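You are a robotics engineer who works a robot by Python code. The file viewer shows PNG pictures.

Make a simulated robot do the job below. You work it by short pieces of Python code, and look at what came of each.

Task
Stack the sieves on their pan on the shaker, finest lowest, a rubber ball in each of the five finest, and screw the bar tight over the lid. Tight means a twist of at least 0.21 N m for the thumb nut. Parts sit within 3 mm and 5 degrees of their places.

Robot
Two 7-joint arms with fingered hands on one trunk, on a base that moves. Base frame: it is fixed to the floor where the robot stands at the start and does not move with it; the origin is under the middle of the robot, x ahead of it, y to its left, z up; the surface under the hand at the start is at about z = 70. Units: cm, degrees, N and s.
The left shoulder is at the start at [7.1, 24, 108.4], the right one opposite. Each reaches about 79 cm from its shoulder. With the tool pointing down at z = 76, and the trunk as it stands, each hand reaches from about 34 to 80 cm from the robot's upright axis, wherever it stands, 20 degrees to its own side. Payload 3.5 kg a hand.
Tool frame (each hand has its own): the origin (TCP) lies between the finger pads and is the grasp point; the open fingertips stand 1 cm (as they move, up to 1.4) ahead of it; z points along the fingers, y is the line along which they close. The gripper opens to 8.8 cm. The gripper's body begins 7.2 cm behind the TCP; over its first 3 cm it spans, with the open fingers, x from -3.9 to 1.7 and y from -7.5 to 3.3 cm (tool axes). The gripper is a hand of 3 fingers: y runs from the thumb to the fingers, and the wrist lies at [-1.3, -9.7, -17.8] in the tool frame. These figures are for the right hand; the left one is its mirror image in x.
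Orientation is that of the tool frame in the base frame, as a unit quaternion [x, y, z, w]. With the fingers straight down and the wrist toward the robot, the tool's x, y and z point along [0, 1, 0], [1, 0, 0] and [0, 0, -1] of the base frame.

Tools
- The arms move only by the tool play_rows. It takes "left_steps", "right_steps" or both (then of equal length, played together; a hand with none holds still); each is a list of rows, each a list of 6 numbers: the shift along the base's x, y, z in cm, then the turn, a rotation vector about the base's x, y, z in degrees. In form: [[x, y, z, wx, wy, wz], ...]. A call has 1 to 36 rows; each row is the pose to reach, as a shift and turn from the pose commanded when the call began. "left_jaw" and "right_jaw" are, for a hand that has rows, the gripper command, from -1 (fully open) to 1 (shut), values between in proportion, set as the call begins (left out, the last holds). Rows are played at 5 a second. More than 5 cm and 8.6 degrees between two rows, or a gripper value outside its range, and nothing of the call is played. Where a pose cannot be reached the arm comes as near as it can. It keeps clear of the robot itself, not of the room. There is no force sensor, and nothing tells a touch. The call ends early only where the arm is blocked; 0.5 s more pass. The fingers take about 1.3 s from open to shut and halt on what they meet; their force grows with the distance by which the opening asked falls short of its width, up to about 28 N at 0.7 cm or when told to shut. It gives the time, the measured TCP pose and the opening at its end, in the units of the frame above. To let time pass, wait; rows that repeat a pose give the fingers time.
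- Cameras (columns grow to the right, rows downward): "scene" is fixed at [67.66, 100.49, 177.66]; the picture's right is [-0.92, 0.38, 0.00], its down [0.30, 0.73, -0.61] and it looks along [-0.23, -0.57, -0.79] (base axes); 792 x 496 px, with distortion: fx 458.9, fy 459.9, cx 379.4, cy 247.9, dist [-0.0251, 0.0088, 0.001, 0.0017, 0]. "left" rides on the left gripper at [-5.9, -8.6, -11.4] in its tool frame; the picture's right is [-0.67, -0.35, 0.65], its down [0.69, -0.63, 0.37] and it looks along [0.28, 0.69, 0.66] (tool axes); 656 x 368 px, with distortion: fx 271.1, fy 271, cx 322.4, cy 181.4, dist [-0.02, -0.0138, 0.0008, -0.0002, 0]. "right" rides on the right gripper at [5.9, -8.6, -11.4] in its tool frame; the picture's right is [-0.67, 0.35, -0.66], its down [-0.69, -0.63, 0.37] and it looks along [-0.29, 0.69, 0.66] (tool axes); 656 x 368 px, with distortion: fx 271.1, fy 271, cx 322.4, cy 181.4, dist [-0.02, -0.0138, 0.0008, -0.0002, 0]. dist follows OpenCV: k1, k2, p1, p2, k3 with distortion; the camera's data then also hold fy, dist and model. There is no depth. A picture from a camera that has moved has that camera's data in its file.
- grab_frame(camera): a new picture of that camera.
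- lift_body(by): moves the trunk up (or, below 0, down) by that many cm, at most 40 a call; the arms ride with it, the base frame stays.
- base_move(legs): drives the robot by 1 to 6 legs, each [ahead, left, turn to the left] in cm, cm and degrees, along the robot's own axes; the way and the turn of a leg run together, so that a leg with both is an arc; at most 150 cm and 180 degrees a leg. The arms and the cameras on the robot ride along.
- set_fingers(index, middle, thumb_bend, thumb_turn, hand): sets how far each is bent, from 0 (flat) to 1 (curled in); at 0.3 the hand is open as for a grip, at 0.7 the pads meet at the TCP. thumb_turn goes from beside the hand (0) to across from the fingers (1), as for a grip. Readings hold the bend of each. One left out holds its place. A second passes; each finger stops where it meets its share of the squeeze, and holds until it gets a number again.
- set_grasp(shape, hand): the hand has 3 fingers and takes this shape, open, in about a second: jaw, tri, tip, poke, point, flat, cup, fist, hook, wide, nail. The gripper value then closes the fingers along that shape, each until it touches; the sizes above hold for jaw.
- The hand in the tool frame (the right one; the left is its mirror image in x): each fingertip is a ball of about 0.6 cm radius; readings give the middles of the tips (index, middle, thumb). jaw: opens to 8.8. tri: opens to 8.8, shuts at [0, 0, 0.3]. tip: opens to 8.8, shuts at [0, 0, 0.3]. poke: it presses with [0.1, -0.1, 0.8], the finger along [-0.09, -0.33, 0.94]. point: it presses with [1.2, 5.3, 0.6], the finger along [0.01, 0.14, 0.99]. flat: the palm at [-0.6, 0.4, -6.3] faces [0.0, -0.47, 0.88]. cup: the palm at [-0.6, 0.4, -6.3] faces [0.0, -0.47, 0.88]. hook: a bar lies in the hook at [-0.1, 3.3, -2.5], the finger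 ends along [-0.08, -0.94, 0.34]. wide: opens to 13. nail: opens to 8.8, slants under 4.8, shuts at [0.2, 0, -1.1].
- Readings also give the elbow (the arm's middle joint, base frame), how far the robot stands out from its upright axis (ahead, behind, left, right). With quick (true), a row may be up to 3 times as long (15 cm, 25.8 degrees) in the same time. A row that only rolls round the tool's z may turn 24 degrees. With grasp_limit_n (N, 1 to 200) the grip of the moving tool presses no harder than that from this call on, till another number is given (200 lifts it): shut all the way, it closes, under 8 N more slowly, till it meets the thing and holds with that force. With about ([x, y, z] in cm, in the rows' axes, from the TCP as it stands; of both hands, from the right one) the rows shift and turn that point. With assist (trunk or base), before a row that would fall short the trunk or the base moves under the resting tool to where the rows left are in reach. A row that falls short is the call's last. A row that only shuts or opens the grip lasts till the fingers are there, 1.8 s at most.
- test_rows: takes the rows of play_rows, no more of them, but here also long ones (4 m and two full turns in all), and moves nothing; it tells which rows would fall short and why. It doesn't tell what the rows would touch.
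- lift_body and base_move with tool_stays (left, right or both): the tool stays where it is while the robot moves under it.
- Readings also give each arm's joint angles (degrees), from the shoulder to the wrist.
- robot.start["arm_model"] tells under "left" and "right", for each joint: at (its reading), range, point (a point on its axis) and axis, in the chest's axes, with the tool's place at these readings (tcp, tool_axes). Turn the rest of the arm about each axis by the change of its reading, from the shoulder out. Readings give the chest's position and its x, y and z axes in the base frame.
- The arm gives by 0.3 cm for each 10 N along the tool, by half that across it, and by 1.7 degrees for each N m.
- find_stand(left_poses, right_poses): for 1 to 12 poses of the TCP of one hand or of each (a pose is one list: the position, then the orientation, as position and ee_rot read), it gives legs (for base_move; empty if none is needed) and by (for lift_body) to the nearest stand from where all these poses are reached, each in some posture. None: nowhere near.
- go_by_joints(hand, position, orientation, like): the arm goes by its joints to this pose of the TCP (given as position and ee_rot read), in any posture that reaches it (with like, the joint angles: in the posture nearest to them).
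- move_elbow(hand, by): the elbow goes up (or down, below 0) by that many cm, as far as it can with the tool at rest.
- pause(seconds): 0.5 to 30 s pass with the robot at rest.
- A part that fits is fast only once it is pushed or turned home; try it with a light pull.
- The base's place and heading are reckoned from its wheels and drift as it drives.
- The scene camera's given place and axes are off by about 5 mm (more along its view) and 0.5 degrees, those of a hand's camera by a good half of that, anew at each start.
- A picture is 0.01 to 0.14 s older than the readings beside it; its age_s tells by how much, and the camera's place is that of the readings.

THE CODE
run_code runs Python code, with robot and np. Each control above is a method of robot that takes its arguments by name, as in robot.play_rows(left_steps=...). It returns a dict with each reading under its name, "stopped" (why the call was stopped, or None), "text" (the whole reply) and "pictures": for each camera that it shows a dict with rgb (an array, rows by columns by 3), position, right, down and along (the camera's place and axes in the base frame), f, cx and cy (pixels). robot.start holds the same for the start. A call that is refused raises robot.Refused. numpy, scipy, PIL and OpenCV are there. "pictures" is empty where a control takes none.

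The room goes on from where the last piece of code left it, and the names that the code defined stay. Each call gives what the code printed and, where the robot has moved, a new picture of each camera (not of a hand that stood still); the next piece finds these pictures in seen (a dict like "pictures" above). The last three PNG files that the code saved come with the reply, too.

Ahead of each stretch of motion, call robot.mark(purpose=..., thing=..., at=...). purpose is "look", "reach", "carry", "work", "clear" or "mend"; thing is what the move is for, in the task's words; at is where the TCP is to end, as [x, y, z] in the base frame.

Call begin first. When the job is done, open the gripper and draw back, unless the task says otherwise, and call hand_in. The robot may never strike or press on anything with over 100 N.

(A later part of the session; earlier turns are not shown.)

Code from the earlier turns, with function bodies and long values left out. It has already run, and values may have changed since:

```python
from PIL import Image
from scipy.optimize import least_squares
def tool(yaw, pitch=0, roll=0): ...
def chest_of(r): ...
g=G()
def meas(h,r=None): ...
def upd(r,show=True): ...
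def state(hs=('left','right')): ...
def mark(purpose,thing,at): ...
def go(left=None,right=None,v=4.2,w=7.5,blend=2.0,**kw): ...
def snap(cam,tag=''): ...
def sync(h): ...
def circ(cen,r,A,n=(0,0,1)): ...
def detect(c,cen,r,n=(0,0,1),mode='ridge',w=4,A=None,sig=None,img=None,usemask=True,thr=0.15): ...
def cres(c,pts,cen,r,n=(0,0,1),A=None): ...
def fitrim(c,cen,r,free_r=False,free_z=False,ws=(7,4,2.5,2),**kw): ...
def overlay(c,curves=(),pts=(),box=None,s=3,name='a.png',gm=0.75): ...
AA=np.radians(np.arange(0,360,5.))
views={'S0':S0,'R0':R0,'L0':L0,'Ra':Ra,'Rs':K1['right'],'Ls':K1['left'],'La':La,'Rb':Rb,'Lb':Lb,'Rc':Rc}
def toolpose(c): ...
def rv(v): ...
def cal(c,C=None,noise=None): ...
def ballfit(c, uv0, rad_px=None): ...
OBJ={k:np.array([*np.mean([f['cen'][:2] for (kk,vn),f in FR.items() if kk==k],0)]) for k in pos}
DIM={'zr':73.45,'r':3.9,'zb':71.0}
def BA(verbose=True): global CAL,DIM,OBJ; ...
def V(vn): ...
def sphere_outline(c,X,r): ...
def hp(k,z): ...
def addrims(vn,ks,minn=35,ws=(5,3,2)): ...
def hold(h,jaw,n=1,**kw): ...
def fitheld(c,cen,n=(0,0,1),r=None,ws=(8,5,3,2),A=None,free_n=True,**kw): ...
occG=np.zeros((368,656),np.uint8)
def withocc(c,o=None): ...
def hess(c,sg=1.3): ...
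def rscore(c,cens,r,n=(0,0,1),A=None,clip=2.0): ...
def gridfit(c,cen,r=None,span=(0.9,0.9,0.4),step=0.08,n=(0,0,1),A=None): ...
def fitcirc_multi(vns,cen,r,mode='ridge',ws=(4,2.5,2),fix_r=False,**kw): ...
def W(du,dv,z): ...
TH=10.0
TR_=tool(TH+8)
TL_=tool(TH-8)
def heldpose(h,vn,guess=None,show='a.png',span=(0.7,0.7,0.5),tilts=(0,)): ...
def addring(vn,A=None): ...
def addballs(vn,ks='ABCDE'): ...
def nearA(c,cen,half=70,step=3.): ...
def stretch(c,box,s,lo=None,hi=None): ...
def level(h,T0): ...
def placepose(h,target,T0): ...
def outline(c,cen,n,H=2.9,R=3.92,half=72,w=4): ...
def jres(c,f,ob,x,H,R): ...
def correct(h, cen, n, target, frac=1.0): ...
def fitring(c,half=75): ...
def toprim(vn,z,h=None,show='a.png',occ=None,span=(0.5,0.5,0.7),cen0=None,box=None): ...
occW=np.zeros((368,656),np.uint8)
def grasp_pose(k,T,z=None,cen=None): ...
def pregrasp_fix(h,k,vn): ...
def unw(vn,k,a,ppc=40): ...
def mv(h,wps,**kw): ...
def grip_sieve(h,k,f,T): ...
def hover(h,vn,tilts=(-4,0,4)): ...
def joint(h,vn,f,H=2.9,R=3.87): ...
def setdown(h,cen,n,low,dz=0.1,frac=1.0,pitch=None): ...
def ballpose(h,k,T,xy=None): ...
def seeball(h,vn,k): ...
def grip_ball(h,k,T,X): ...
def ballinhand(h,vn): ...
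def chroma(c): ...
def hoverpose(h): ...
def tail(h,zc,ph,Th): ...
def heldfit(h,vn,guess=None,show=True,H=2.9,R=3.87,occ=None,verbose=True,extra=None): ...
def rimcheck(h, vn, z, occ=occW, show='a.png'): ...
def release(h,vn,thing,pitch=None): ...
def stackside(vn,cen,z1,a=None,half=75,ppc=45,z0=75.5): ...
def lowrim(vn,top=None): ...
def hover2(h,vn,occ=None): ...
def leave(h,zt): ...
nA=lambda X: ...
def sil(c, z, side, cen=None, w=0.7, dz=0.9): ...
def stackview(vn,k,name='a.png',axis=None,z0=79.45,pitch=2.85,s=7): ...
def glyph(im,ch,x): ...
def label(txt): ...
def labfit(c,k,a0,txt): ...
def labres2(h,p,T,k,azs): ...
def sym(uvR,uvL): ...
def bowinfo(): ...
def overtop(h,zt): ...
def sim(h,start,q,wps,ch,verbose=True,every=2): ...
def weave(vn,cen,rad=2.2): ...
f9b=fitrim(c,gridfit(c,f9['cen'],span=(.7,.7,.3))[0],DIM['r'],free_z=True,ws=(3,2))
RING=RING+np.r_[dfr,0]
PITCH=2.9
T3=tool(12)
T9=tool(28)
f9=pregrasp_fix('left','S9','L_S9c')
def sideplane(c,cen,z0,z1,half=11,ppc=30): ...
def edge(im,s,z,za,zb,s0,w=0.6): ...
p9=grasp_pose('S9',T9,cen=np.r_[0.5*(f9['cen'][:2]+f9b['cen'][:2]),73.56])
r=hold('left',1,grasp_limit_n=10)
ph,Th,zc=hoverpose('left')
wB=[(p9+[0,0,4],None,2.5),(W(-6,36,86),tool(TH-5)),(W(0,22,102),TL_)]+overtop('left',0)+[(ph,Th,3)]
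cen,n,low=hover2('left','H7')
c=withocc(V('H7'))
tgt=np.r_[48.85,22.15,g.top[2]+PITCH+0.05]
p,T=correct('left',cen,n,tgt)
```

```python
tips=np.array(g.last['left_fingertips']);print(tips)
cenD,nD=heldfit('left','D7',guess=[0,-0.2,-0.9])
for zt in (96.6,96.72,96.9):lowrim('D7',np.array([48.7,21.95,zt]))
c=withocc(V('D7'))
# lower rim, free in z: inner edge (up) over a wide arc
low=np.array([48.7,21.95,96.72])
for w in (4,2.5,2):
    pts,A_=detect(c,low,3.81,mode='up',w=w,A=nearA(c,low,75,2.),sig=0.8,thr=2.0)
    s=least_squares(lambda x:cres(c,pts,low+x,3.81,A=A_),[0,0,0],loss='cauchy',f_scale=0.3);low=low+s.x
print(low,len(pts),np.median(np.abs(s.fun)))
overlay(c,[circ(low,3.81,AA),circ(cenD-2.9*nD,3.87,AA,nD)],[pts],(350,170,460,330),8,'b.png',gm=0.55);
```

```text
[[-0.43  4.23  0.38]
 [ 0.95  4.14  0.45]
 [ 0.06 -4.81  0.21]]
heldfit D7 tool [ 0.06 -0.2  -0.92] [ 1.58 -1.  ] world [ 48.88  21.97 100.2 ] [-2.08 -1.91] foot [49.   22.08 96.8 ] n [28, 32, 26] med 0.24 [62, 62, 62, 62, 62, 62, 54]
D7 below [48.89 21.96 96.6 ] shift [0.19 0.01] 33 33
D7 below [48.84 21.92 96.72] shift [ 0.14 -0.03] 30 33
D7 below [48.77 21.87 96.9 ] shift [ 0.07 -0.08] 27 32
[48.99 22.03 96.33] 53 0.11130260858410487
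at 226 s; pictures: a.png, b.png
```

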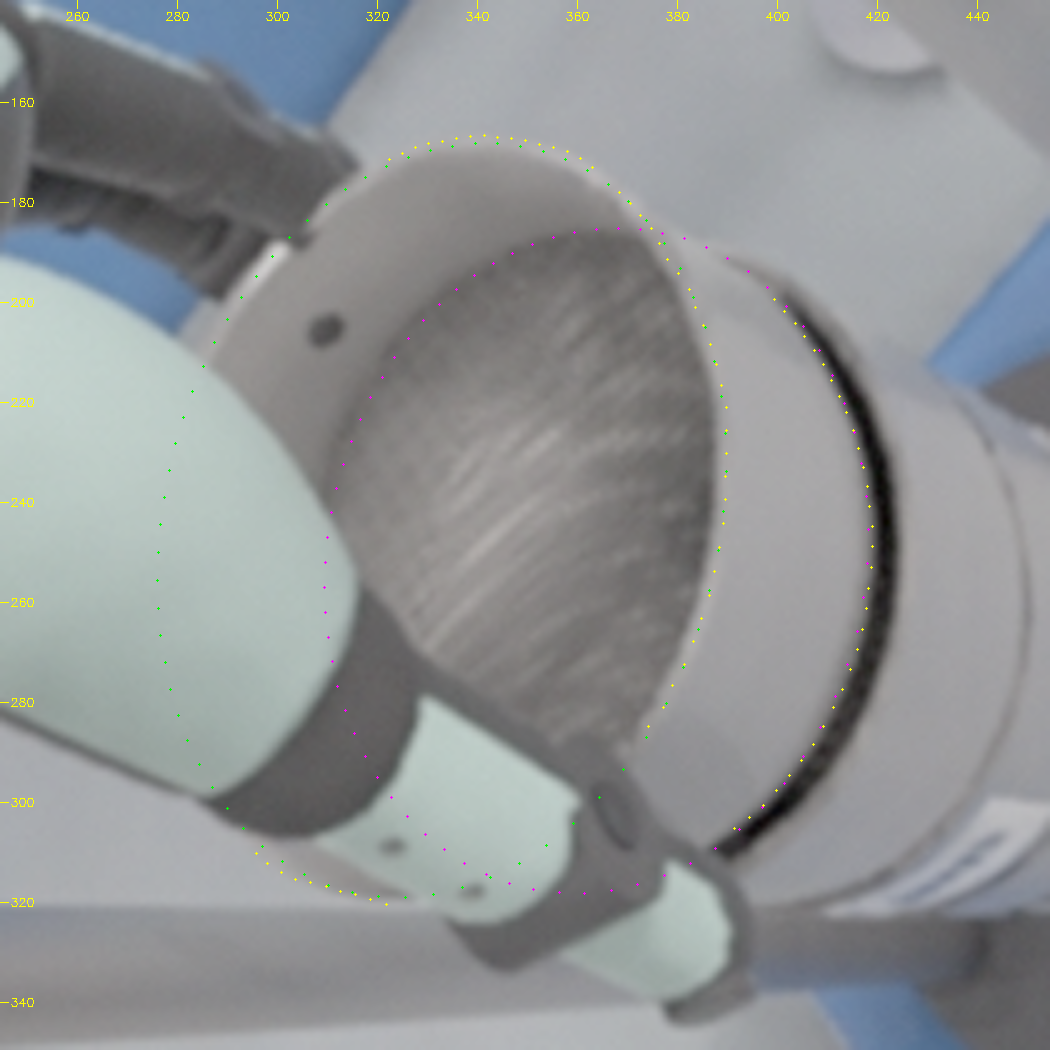

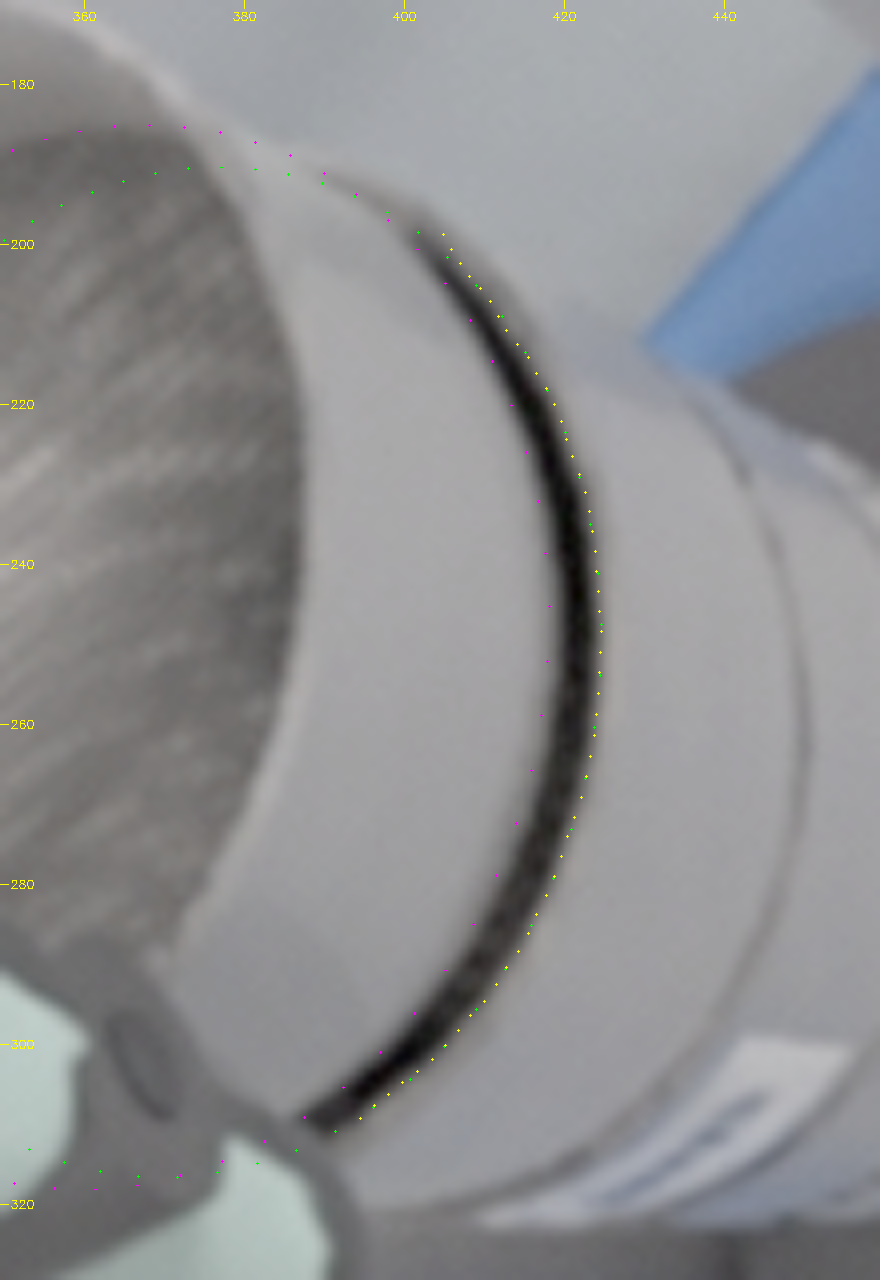

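```python
p0,T0=g.cmd['left'];mark('mend','710 µm sieve',p0)
go(left=[(p0+[0,-0.08,0.85],T0,0.6)],blend=1);state(['left'])
views['H7b']=snap('left','H7b')
cen,n=heldfit('left','H7b',guess=[0,-0.2,-0.9])
for zt in (96.6,96.72,96.9):lowrim('H7b',np.array([48.75,21.95,zt]))
print(fitring(withocc(V('H7b'))))
```

```text
left [48.94 22.03 99.61] w 7.95 q [ 101.   32.  -62.  109.   98. -117.  114.] elb [ 30.  49. 112.]  err [-0.03 -0.05 -0.12] [ 0.04 -0.26  0.18]
t 228.0 chest [6.08, 11.58, 109.31] base [2.42, 9.93, 20.6]
heldfit H7b tool [ 0.02 -0.21 -0.81] [0.67 0.31] world [ 48.78  22.   100.49] [-0.02 -2.64] foot [48.78 22.16 97.09] n [26, 32, 31] med 0.26 [64, 64, 64, 64, 64, 64, 64]
H7b below [48.88 21.97 96.6 ] shift [0.13 0.02] 34 34
H7b below [48.84 21.93 96.72] shift [ 0.09 -0.02] 34 34
H7b below [48.78 21.88 96.9 ] shift [ 0.03 -0.07] 33 34
(array([48.7 , 21.84, 76.39]), array([4.46, 3.71]), 50, 1, np.float64(0.13409764500936394))
at 228 s; pictures: scene, left, a.png
```

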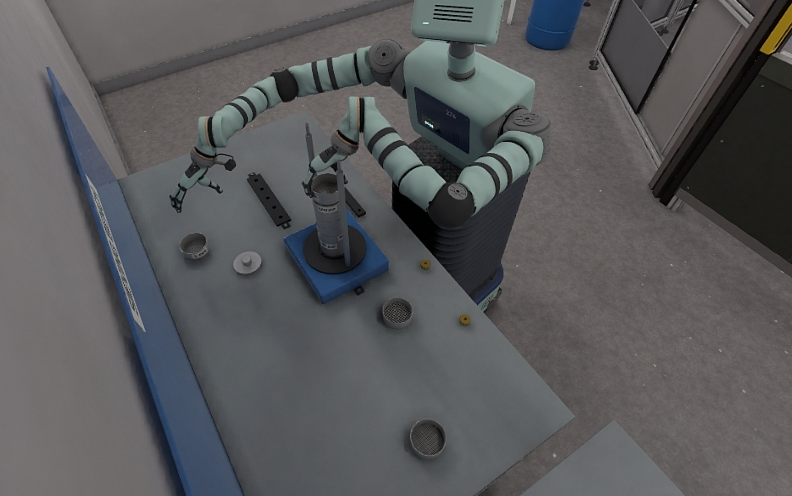

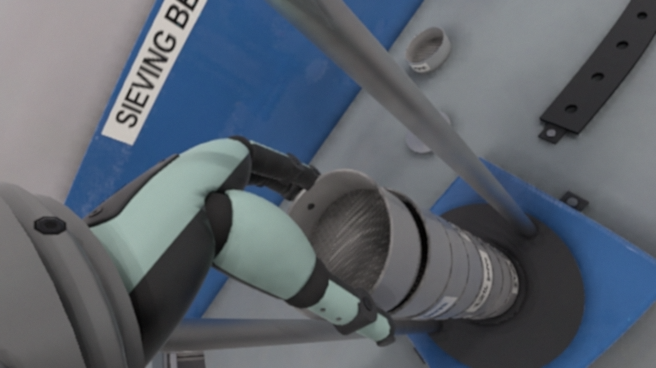

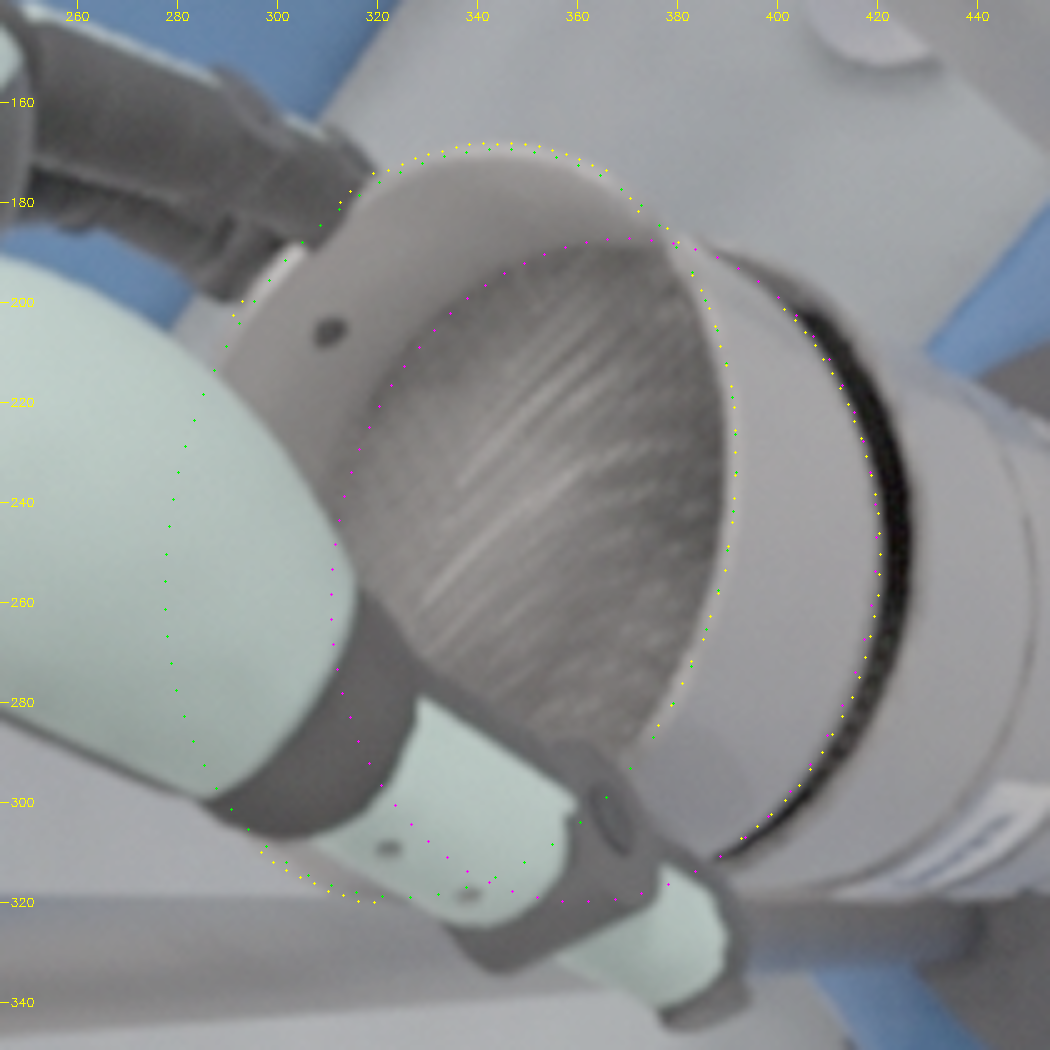

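```python
g.top=np.array([48.80,21.90,96.75]);mark('carry','710 µm sieve',g.cmd['left'][0]-[0,0.2,0.8])
tgt=np.r_[48.78,21.88,g.top[2]+PITCH+0.08];p,T=correct('left',cen,n,tgt,0.85)
go(left=[(p+[0,0,0.75],T,0.3),(p,T,0.35)],w=2.0,blend=1);state(['left'])
views['D7b']=snap('left','D7b');o=rimcheck('left','D7b',g.top[2]+PITCH,occ=occG)
```

```text
left [48.96 21.79 98.97] w 8.13 q [  99.   32.  -61.  110.   96. -115.  113.] elb [ 30.  49. 111.]  err [-0.01 -0.12  0.  ] [0.01 0.02 0.19]
t 229.4 chest [6.08, 11.59, 109.31] base [2.42, 9.93, 20.6]
D7b level [48.78 21.85 99.78] 0.15 [29, 27] | free [48.8  21.87 99.77] [-0.56 -0.36] 0.12 step [-0.02 -0.05  3.03]
at 229 s; pictures: scene, left, a.png
```

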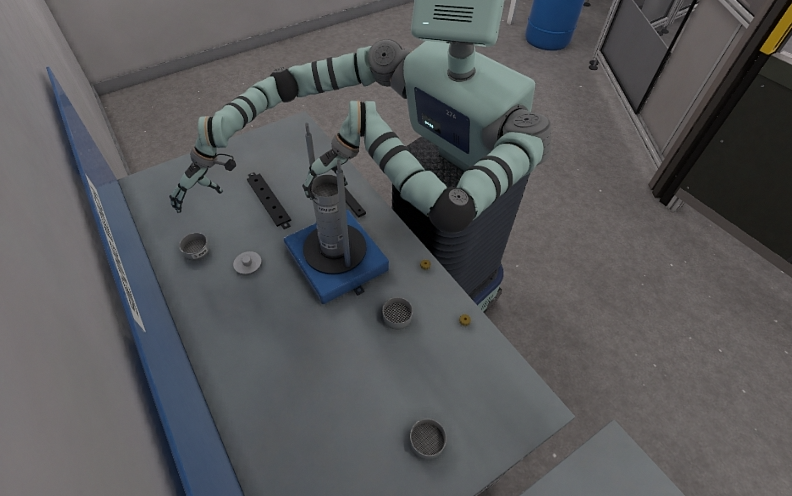

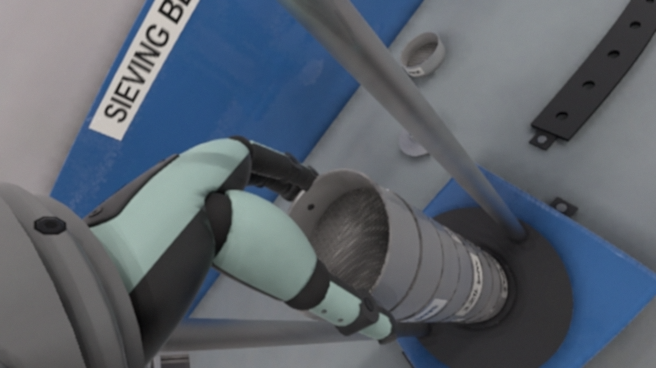

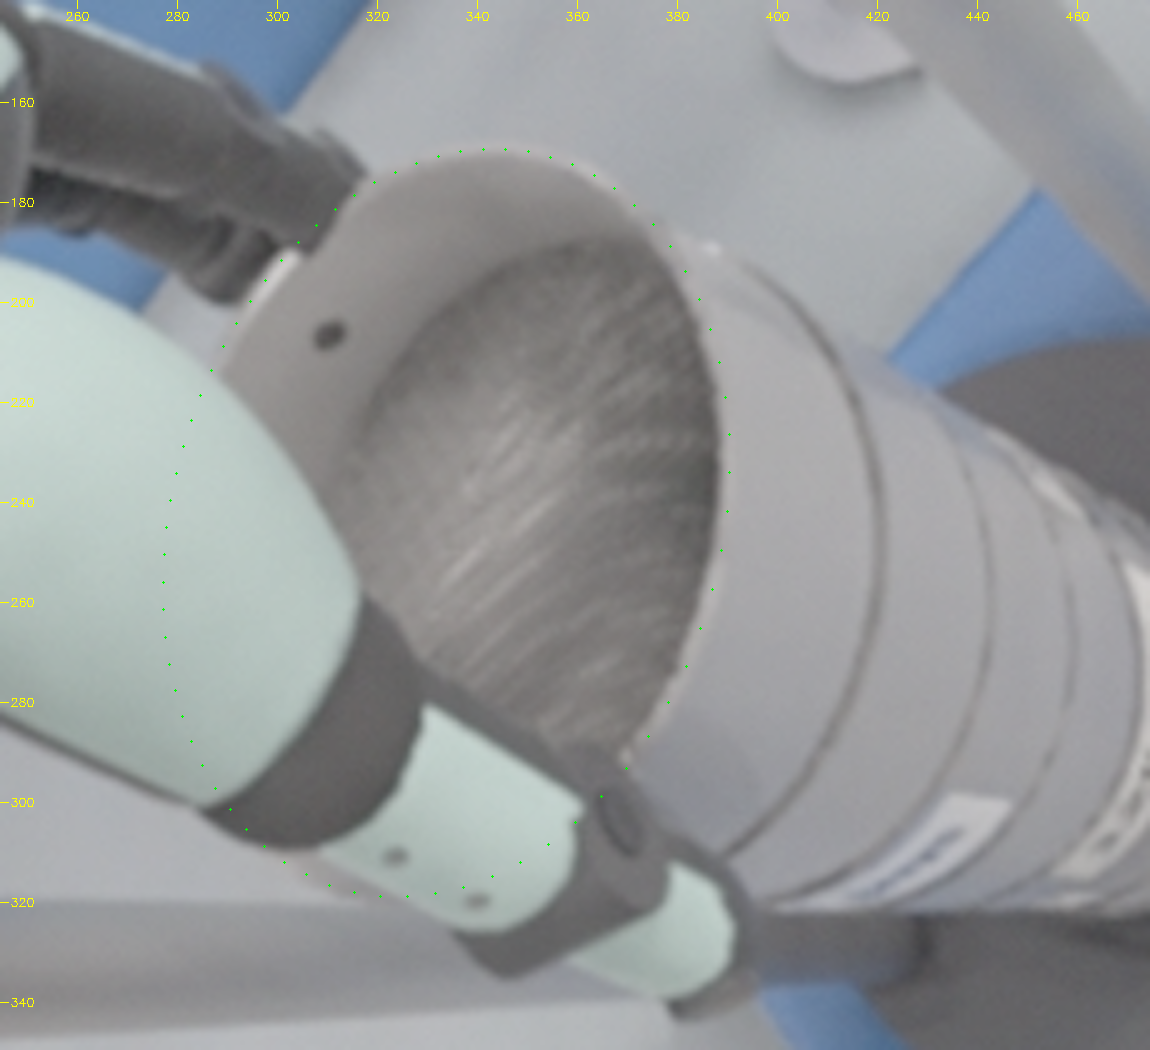

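```python
ok,o=release('left','E7','710 µm sieve');print(fitring(withocc(V('E7'))));stackview('E7',8,'b.png',axis=np.array([48.7,21.85]),z0=79.35,pitch=2.9,s=7);
```

```text
left w 10.5 [[-0.48, 5.85, -0.38], [0.99, 5.9, -0.09], [-0.06, -5.86, -0.29]] [0.25, 0.24, 0.0, 1.0] t 230.8
E7 level [48.72 21.82 99.62] 0.10 [33, 32] | free [48.77 21.84 99.55] [-0.43 -0.05] 0.12 step [-0.08 -0.08  2.87]
ok True
(array([48.56, 21.76, 76.39]), array([4.42, 3.55]), 9, 5, np.float64(0.15145613857210752))
at 231 s; pictures: scene, left, a.png, b.png
```

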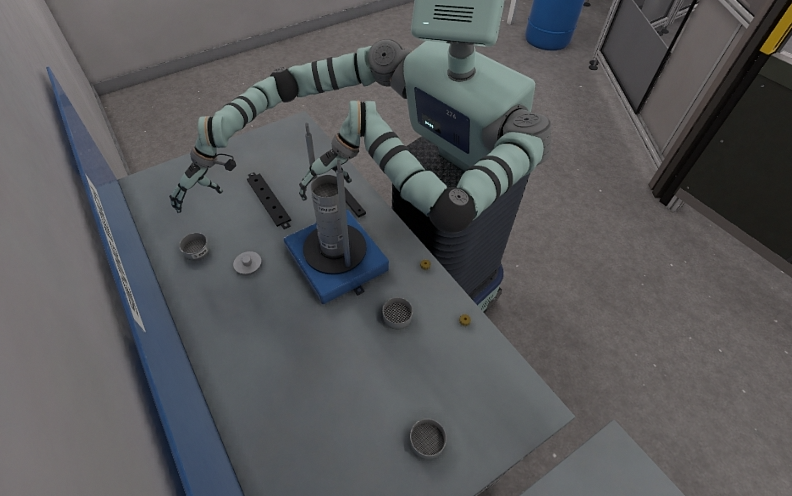

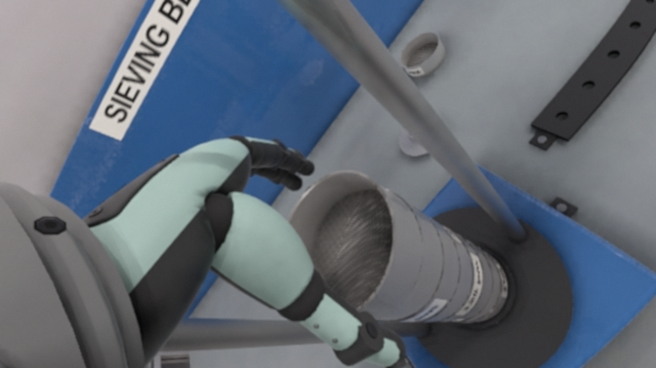

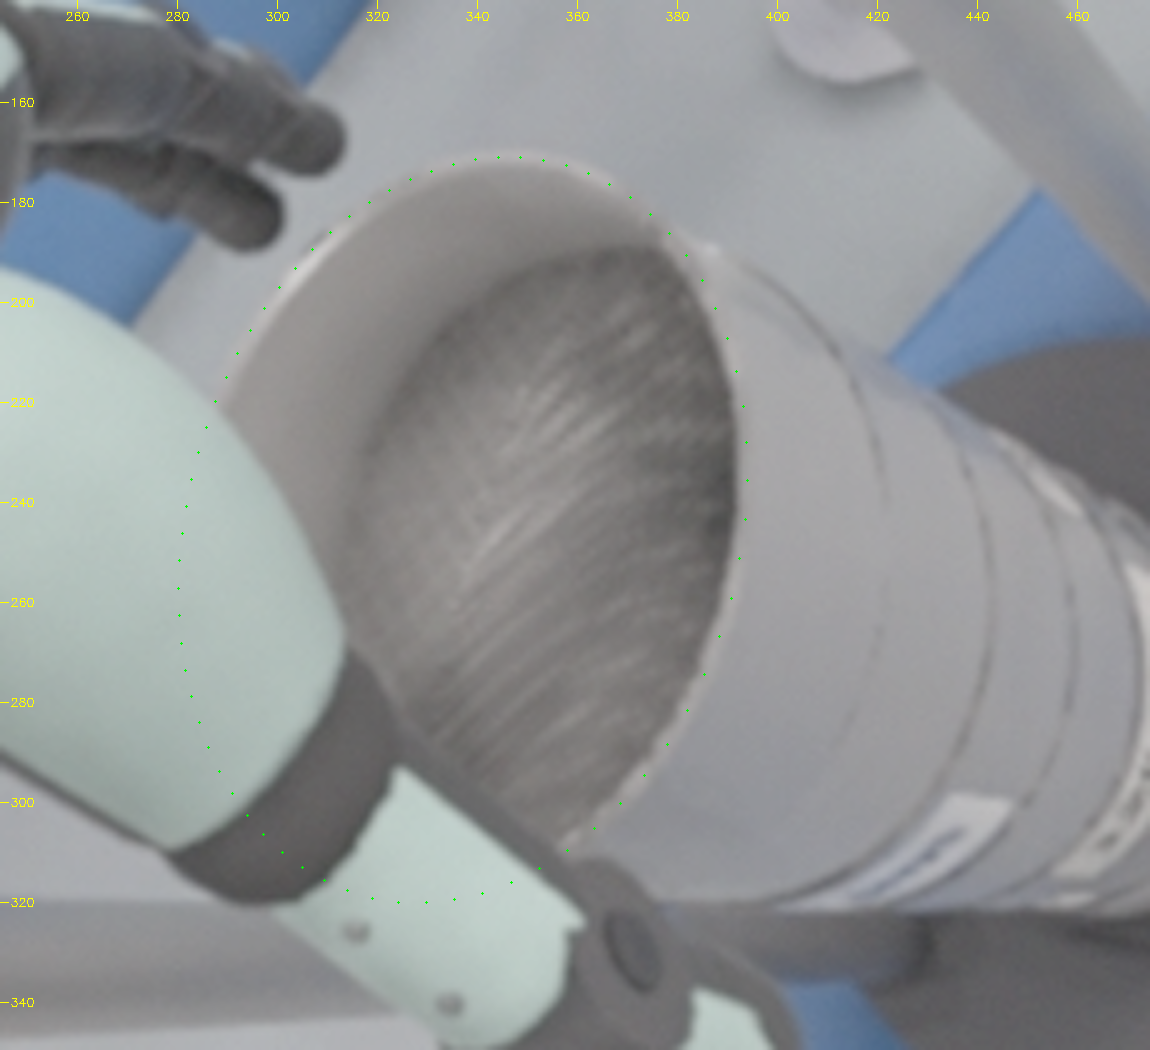

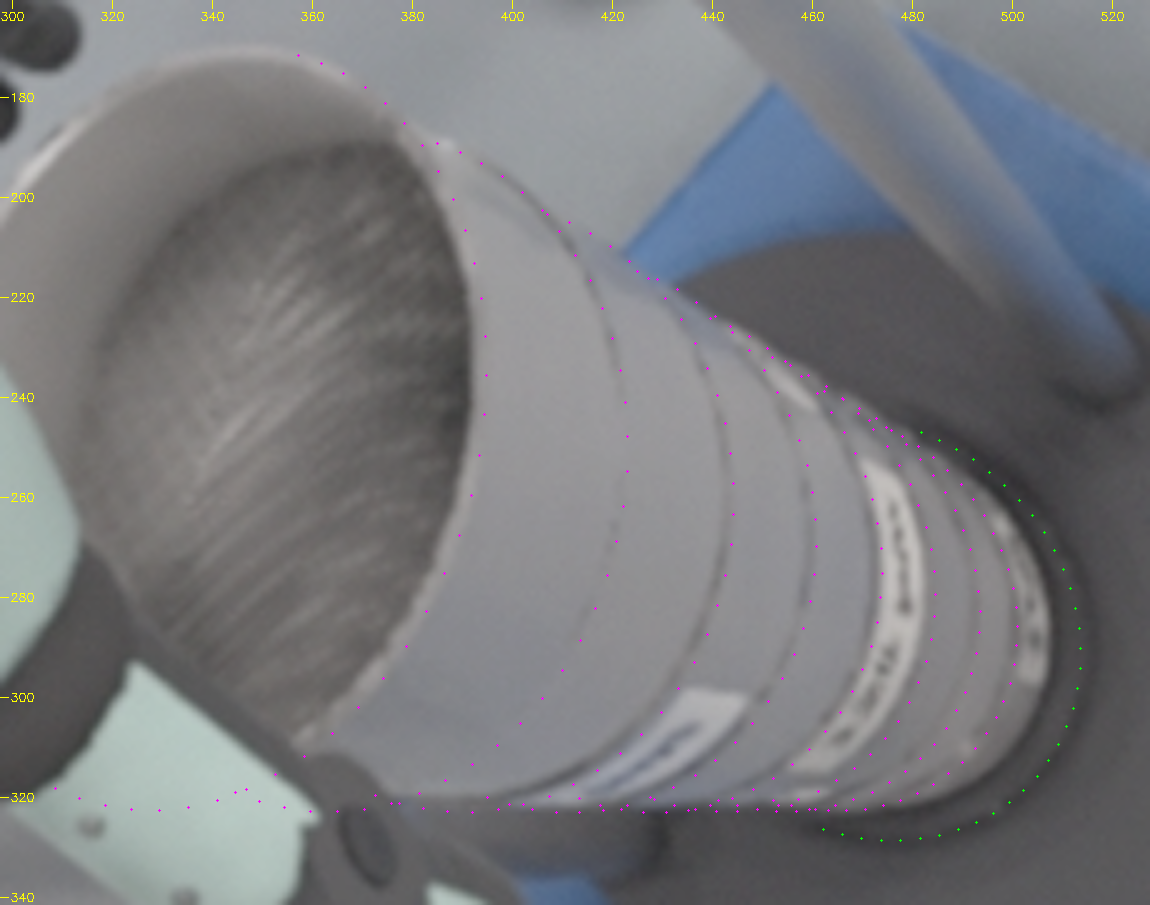

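```python
g.top=np.array([48.72,21.84,99.66]);ch=chest_of(g.last);p0=g.cmd['left'][0]
OBJ['S10']=np.array([46.62-0.39,77.81+0.24]);OBJ['S6']=np.array([39.87-0.2,46.15+0.2])
c=withocc(V('Rw5'),occW);g0,s=gridfit(c,hp('S3',73.6),span=(0.7,0.7,0.3));f3=fitrim(c,g0,DIM['r'],free_z=False,ws=(3,2));print(f3['cen'],f3['n'],f3['rms'])
def exit_top(h,end):
    s=-1 if h=='right' else 1;T=TR_ if h=='right' else TL_;p0=g.cmd[h][0]
    return [(np.r_[p0[:2],p0[2]+4.5],T,2.8),(W(0,0,113),T),(W(0.5,4*s,116),T),(W(1.5,10*s,116),T)]+end
for yw in (10,20,30):
    T10=tool(yw);pg=grasp_pose('S10',T10)+[0,0,4.5]
    wL=exit_top('left',[(W(3,20,111),TL_),(pg+[0,0,10],T10)])
    q=sim('left',g.cmd['left'],g.last['left_joint angles'],wL,ch,verbose=False);print(yw,q.round())
    q2=sim('left',(pg+[0,0,10],T10),q,[(pg-[0,0,4.5],T10)],ch,verbose=False);print(q2.round())
```

```text
[85.9   3.1  73.86] 71 0.3973824028738255
rows 22 clr 2.2 err 0.0 margin 35
10 [ 54.  58. -11.  57.  89. -80.   5.]
rows 6 clr 36.0 err 0.0 margin 37
[ 52.  47. -11.  39.  83. -61. -17.]
rows 22 clr 2.2 err 0.0 margin 35
20 [ 53.  60. -15.  62.  83. -77.  19.]
rows 6 clr 36.9 err 0.0 margin 44
[ 49.  49. -16.  46.  75. -57.   2.]
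rows 22 clr 2.2 err 0.0 margin 35
30 [ 53.  62. -19.  66.  78. -77.  35.]
rows 6 clr 36.1 err 0.0 margin 49
[ 48.  51. -22.  51.  67. -55.  21.]
at 231 s; pictures: none, as the robot has not moved
```

```python
T10=tool(25);pg10=grasp_pose('S10',T10)+[0,0,4.5]
mark('clear','710 µm sieve',pg10+[0,0,10])
mv('left',exit_top('left',[(W(3,20,111),TL_),(pg10+[0,0,10],T10)]))
OBJ['S3']=np.array([86.1,3.0]);pg3=grasp_pose('S3',T3)+[0,0,4.5]
mark('reach','1 mm sieve',pg3-[0,0,4.5])
r=upd(robot.lift_body(by=-10))
for h in ('left','right'):g.cmd[h]=(sync(h)[0],g.cmd[h][1])
state();bowinfo()
mv('right',[(pg3,T3)],v=3);state(['right'])
f3=pregrasp_fix('right','S3','R_S3');f10=pregrasp_fix('left','S10','L_S10')
```

```text
left rows 22 post clr 2.2@1 zmin 85.9 err 0.0 margin 35 q [ 53.  61. -17.  65.  80. -77.  27.] elb [ 12.  63. 100.]
left [46.39 78.05 77.42] w 10.45 q [ 50.  75. -12.  82.  88. -78.  37.] elb [10. 67. 90.]  err [-0.11 -0.03  0.34] [ 0.1  -0.06  0.  ]
right [79.36  3.04 78.69] w 10.6 q [ 69.  65. -30.  88.  78. -90.  66.] elb [ 50. -20.  90.]  err [-0.14  0.09  0.23] [ 0.02 -0.16  0.34]
t 238.2 chest [10.55, 13.36, 97.82] base [2.42, 9.93, 20.6]
bow 21.9 head [ 22.58  17.93 121.74] clr [15.9, 15.6] R shoulder [22.31 -7.85 96.54]
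right rows 5 post clr 18.3@0 zmin 75.9 err 0.0 margin 59 q [ 78.  55. -32.  62.  73. -81.  48.] elb [ 53. -15.  90.]
right [86.37  3.2  77.15] w 10.6 q [ 78.  56. -32.  63.  74. -81.  48.] elb [ 53. -14.  90.]  err [-0.02  0.14 -0.  ] [-0.02  0.16  0.5 ]
t 239.6 chest [10.69, 13.5, 97.73] base [2.42, 9.93, 20.6]
S3 seen [86.06  2.95 73.51] 61 0.24 expected [86.1  3.  73.6]
S10 seen [46.34 78.12 73.33] 65 0.29 expected [46.23 78.05 73.6 ]
at 240 s; pictures: scene, right, left
```

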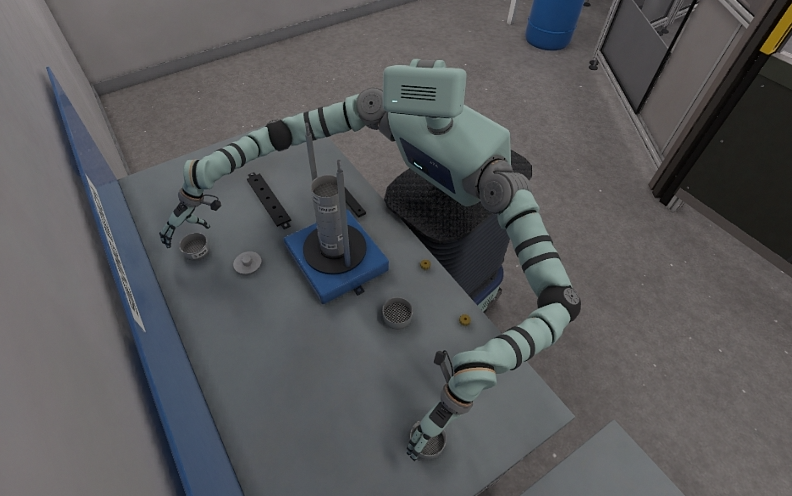

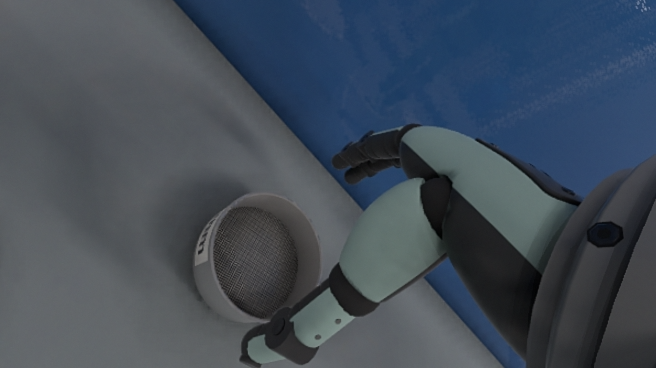

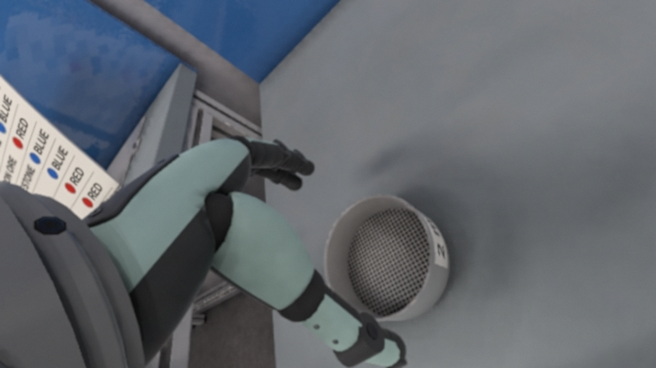

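```python
p3=grasp_pose('S3',T3,cen=np.r_[f3['cen'][:2],73.56])-[0,0.08,0]
go(right=[(p3,T3)],v=2.0,blend=1.5);r=hold('right',1,grasp_limit_n=10);state(['right'])
assert 7.0<r['right_width']<8.5
ph,Th,zc=hoverpose('right');mark('carry','1 mm sieve',ph-[0,0,2.2])
mv('right',[(p3+[0,0,4],None,2.5),(W(20,-18.5,84),TR_)])
r=upd(robot.lift_body(by=10,tool_stays='left'))
for h in ('left','right'):g.cmd[h]=(sync(h)[0],g.cmd[h][1])
state()
views['Rw6']=snap('right','Rw6');tips=np.array(g.last['right_fingertips']);gy=np.mean(tips[:2,1])-4.35;print(tips)
cen,n=heldfit('right','Rw6',guess=[0,gy,-0.9])
```

```text
right w 8.05 [[0.51, 3.9, 0.42], [-0.87, 3.84, 0.24], [-0.02, -4.99, -0.04]] [0.39, 0.4, 0.38, 0.99] t 242.4
right [86.39  3.08 72.65] w 8.05 q [ 74.  54. -32.  62.  70. -75.  46.] elb [ 52. -15.  88.]  err [0.03 0.15 0.04] [-0.16 -0.02  0.34]
t 242.4 chest [10.69, 13.5, 97.73] base [2.42, 9.93, 20.6]
right rows 8 post clr 8.8@7 zmin 71.8 err 0.0 margin 37 q [  71.   69.  -30.  107.   89. -103.   80.] elb [ 51. -21.  92.]
left [46.51 78.08 77.14] w 10.45 q [ 49.  56. -22.  58.  75. -62.  20.] elb [12. 62. 97.]  err [0.01 0.01 0.05] [-0.23  0.28  0.07]
right [71.51  7.28 93.88] w 7.78 q [ 70.  64. -42.  94.  84. -91.  72.] elb [ 47. -21. 106.]  err [ 0.01  0.19 -0.14] [-0.03  0.16  0.39]
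t 246.6 chest [5.94, 11.56, 109.17] base [2.42, 9.93, 20.6]
[[ 0.52  3.87  0.3 ]
 [-0.87  3.84  0.33]
 [ 0.04 -5.06  0.12]]
heldfit Rw6 tool [ 0.03 -0.54 -0.99] [-2.26 -0.75] world [71.01  7.01 94.96] [ 0.16 -2.4 ] foot [71.    7.15 91.56] n [26, 24, 26] med 0.22 [58, 58, 58, 58, 58, 58, 47]
at 247 s; pictures: scene, right, a.png
```

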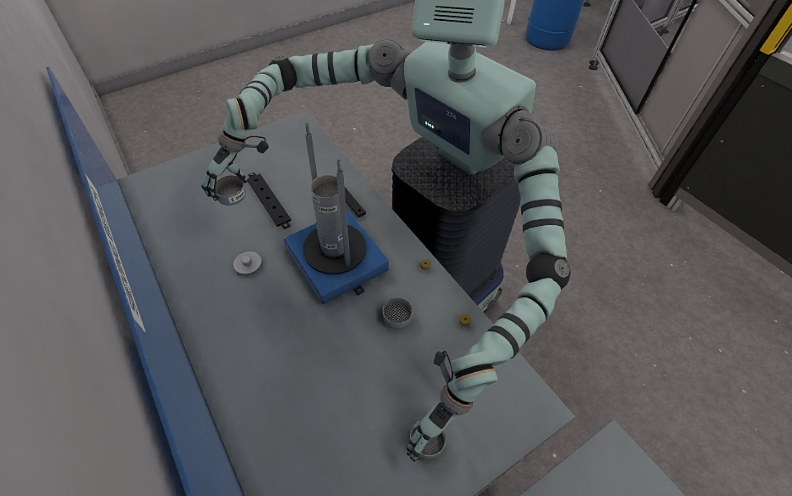

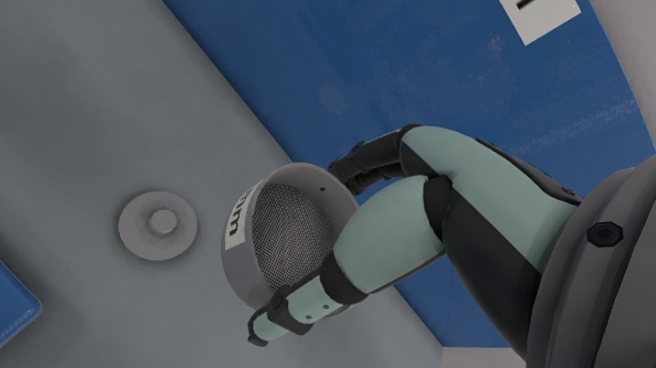

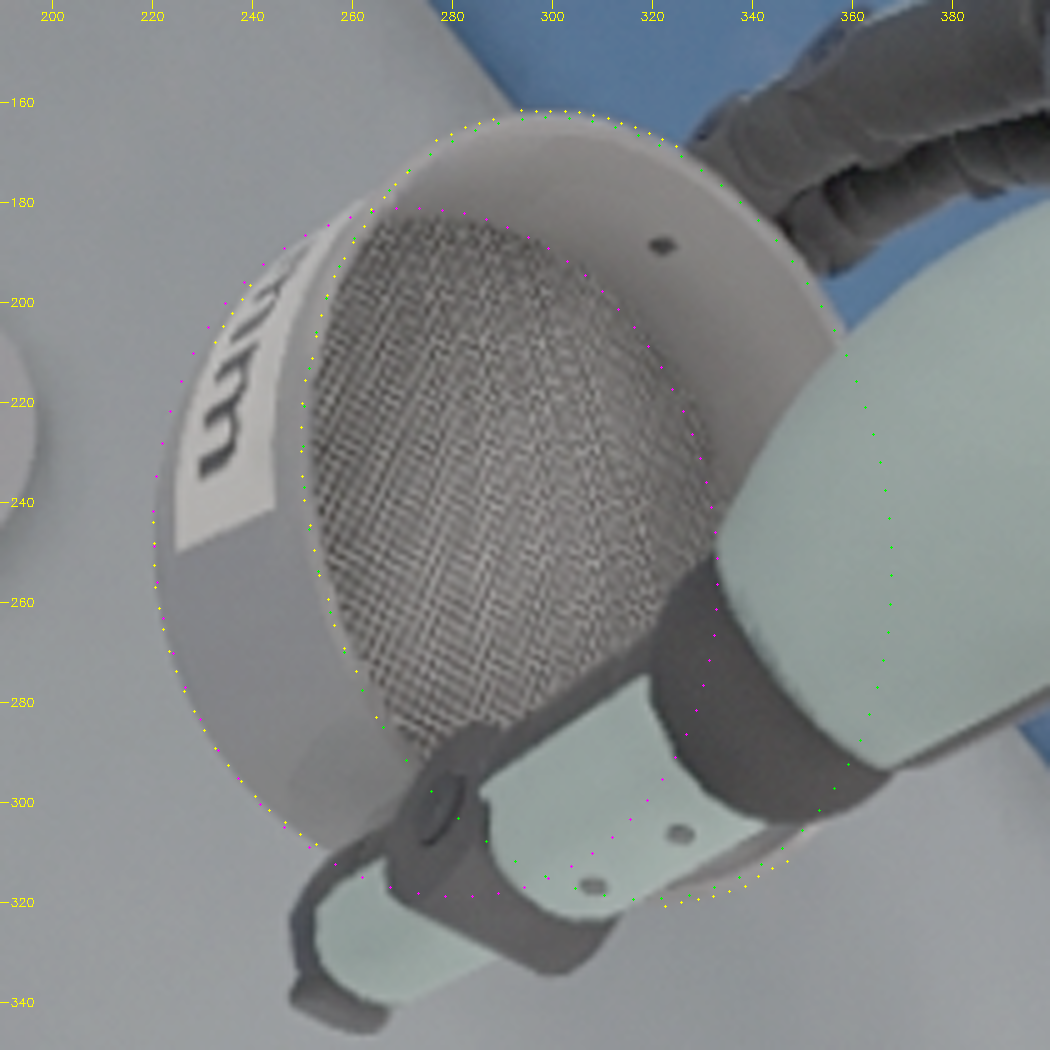

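```python
g.top=np.array([48.62,21.86,99.82])
ph,Th=placepose('right',g.top+[0,0,PITCH+1.6],TR_)
mv('right',[(W(8,-18,106),TR_)]+overtop('right',0)+[(ph+[0,0,3],Th,3.5),(ph,Th,2)]);state(['right'])
cen,n,low=hover2('right','H8');print(fitring(withocc(V('H8'))))
```

```text
right rows 17 post clr 2.2@16 zmin 93.4 err 0.0 margin 26 q [ 106.   49.  -64.  118.  114. -125.  134.] elb [ 49.  -8. 117.]
right [ 49.04  22.15 103.22] w 7.73 q [ 107.   50.  -65.  119.  114. -124.  134.] elb [ 49.  -9. 118.]  err [-0.1   0.2  -0.11] [0.   0.02 0.07]
t 251.2 chest [5.89, 11.76, 109.32] base [2.42, 9.93, 20.6]
heldfit H8 tool [ 0.02 -0.51 -0.93] [-1.99 -0.56] world [ 48.59  21.97 104.25] [0.09 0.27] foot [ 48.59  21.96 100.85] n [29, 33, 28] med 0.24 [65, 65, 65, 65, 65, 65, 65]
tips [[0.53, 3.78, 0.42], [-0.89, 3.85, 0.33], [0.04, -5.06, 0.12]] gy -0.53
H8 below [48.67 21.83 99.82] shift [ 0.05 -0.03] 35 35
(array([48.59, 21.84, 76.39]), array([4.43, 3.62]), 67, 2, np.float64(0.173270890328262))
at 251 s; pictures: scene, right, a.png
```

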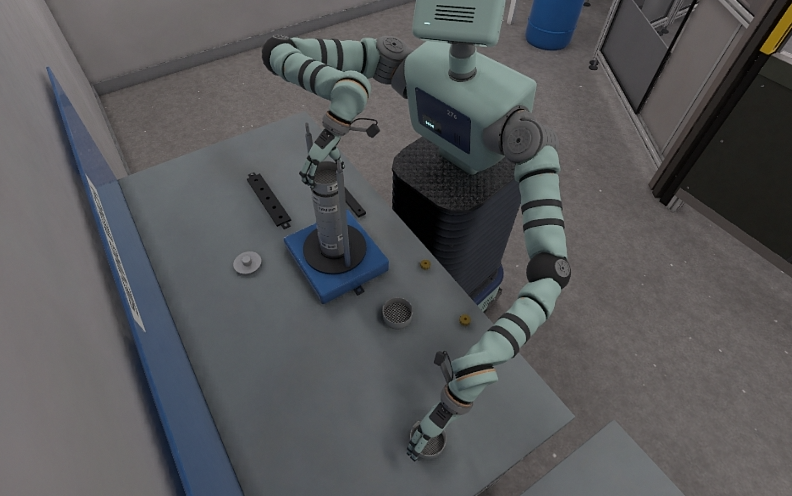

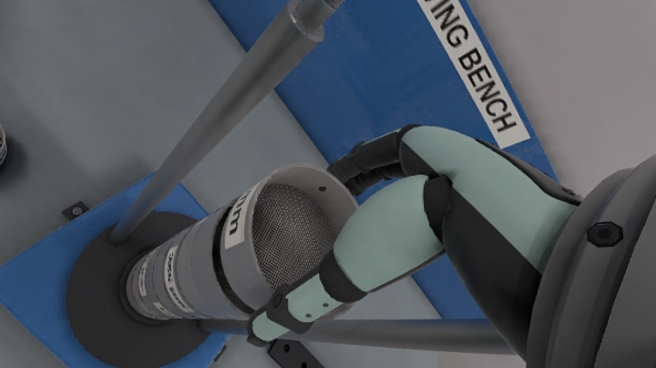

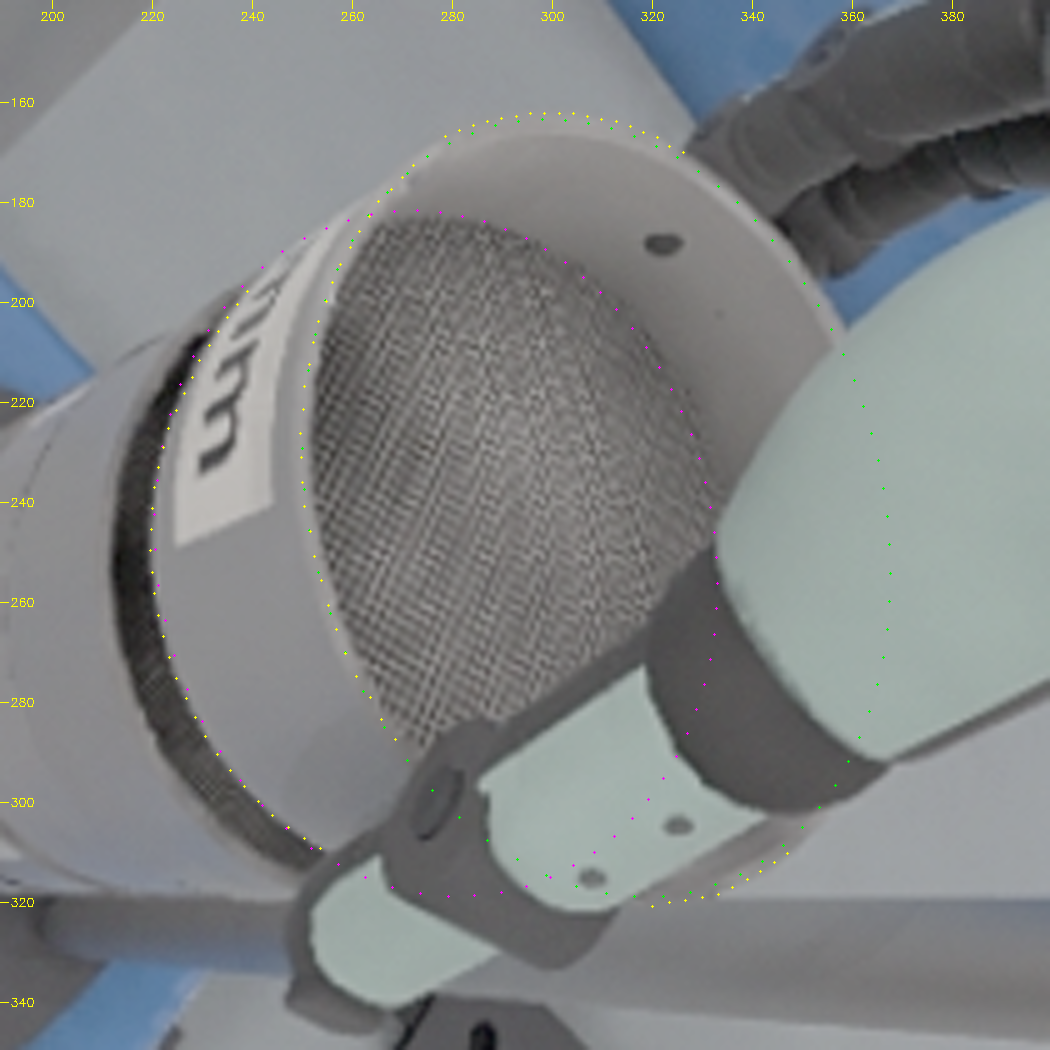

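```python
def nest(h,cen,n,xy,vn,thing,dz=0.05,frac=0.8,occ=None):
    tgt=np.r_[xy,g.top[2]+PITCH+dz];p,T=correct(h,cen,n,tgt,frac);hgt=cen[2]-tgt[2]
    go(**{h:[(p+[0,0,min(hgt,1.0)],T,0.4),(p,T,0.45)]},w=2.0,blend=1);state([h])
    views['D'+vn]=snap(h,'D'+vn);o=rimcheck(h,'D'+vn,g.top[2]+PITCH,occ=occG if occ is None else occ)
    ez=meas(h)[0][2]-g.cmd[h][0][2]
    if o[0][0][2]-g.top[2]-PITCH<0.25 and ez<0.2:
        return release(h,'E'+vn,thing)
    print('not released');return False,o
ok,o=nest('right',cen,n,[48.6,21.84],'8','1 mm sieve')
```

```text
right [ 49.3   21.88 102.14] w 7.72 q [ 105.   51.  -66.  120.  112. -123.  134.] elb [ 49.  -9. 117.]  err [0.15 0.05 0.29] [-0.19 -0.07  0.07]
t 252.5 chest [5.86, 11.75, 109.31] base [2.42, 9.93, 20.6]
D8 level [ 48.71  21.75 102.8 ] 0.25 [30, 19] | free [ 48.74  21.75 102.99] [-1.65  4.52] 0.14 step [ 0.09 -0.11  2.98]
not released
at 252 s; pictures: scene, right, a.png
```

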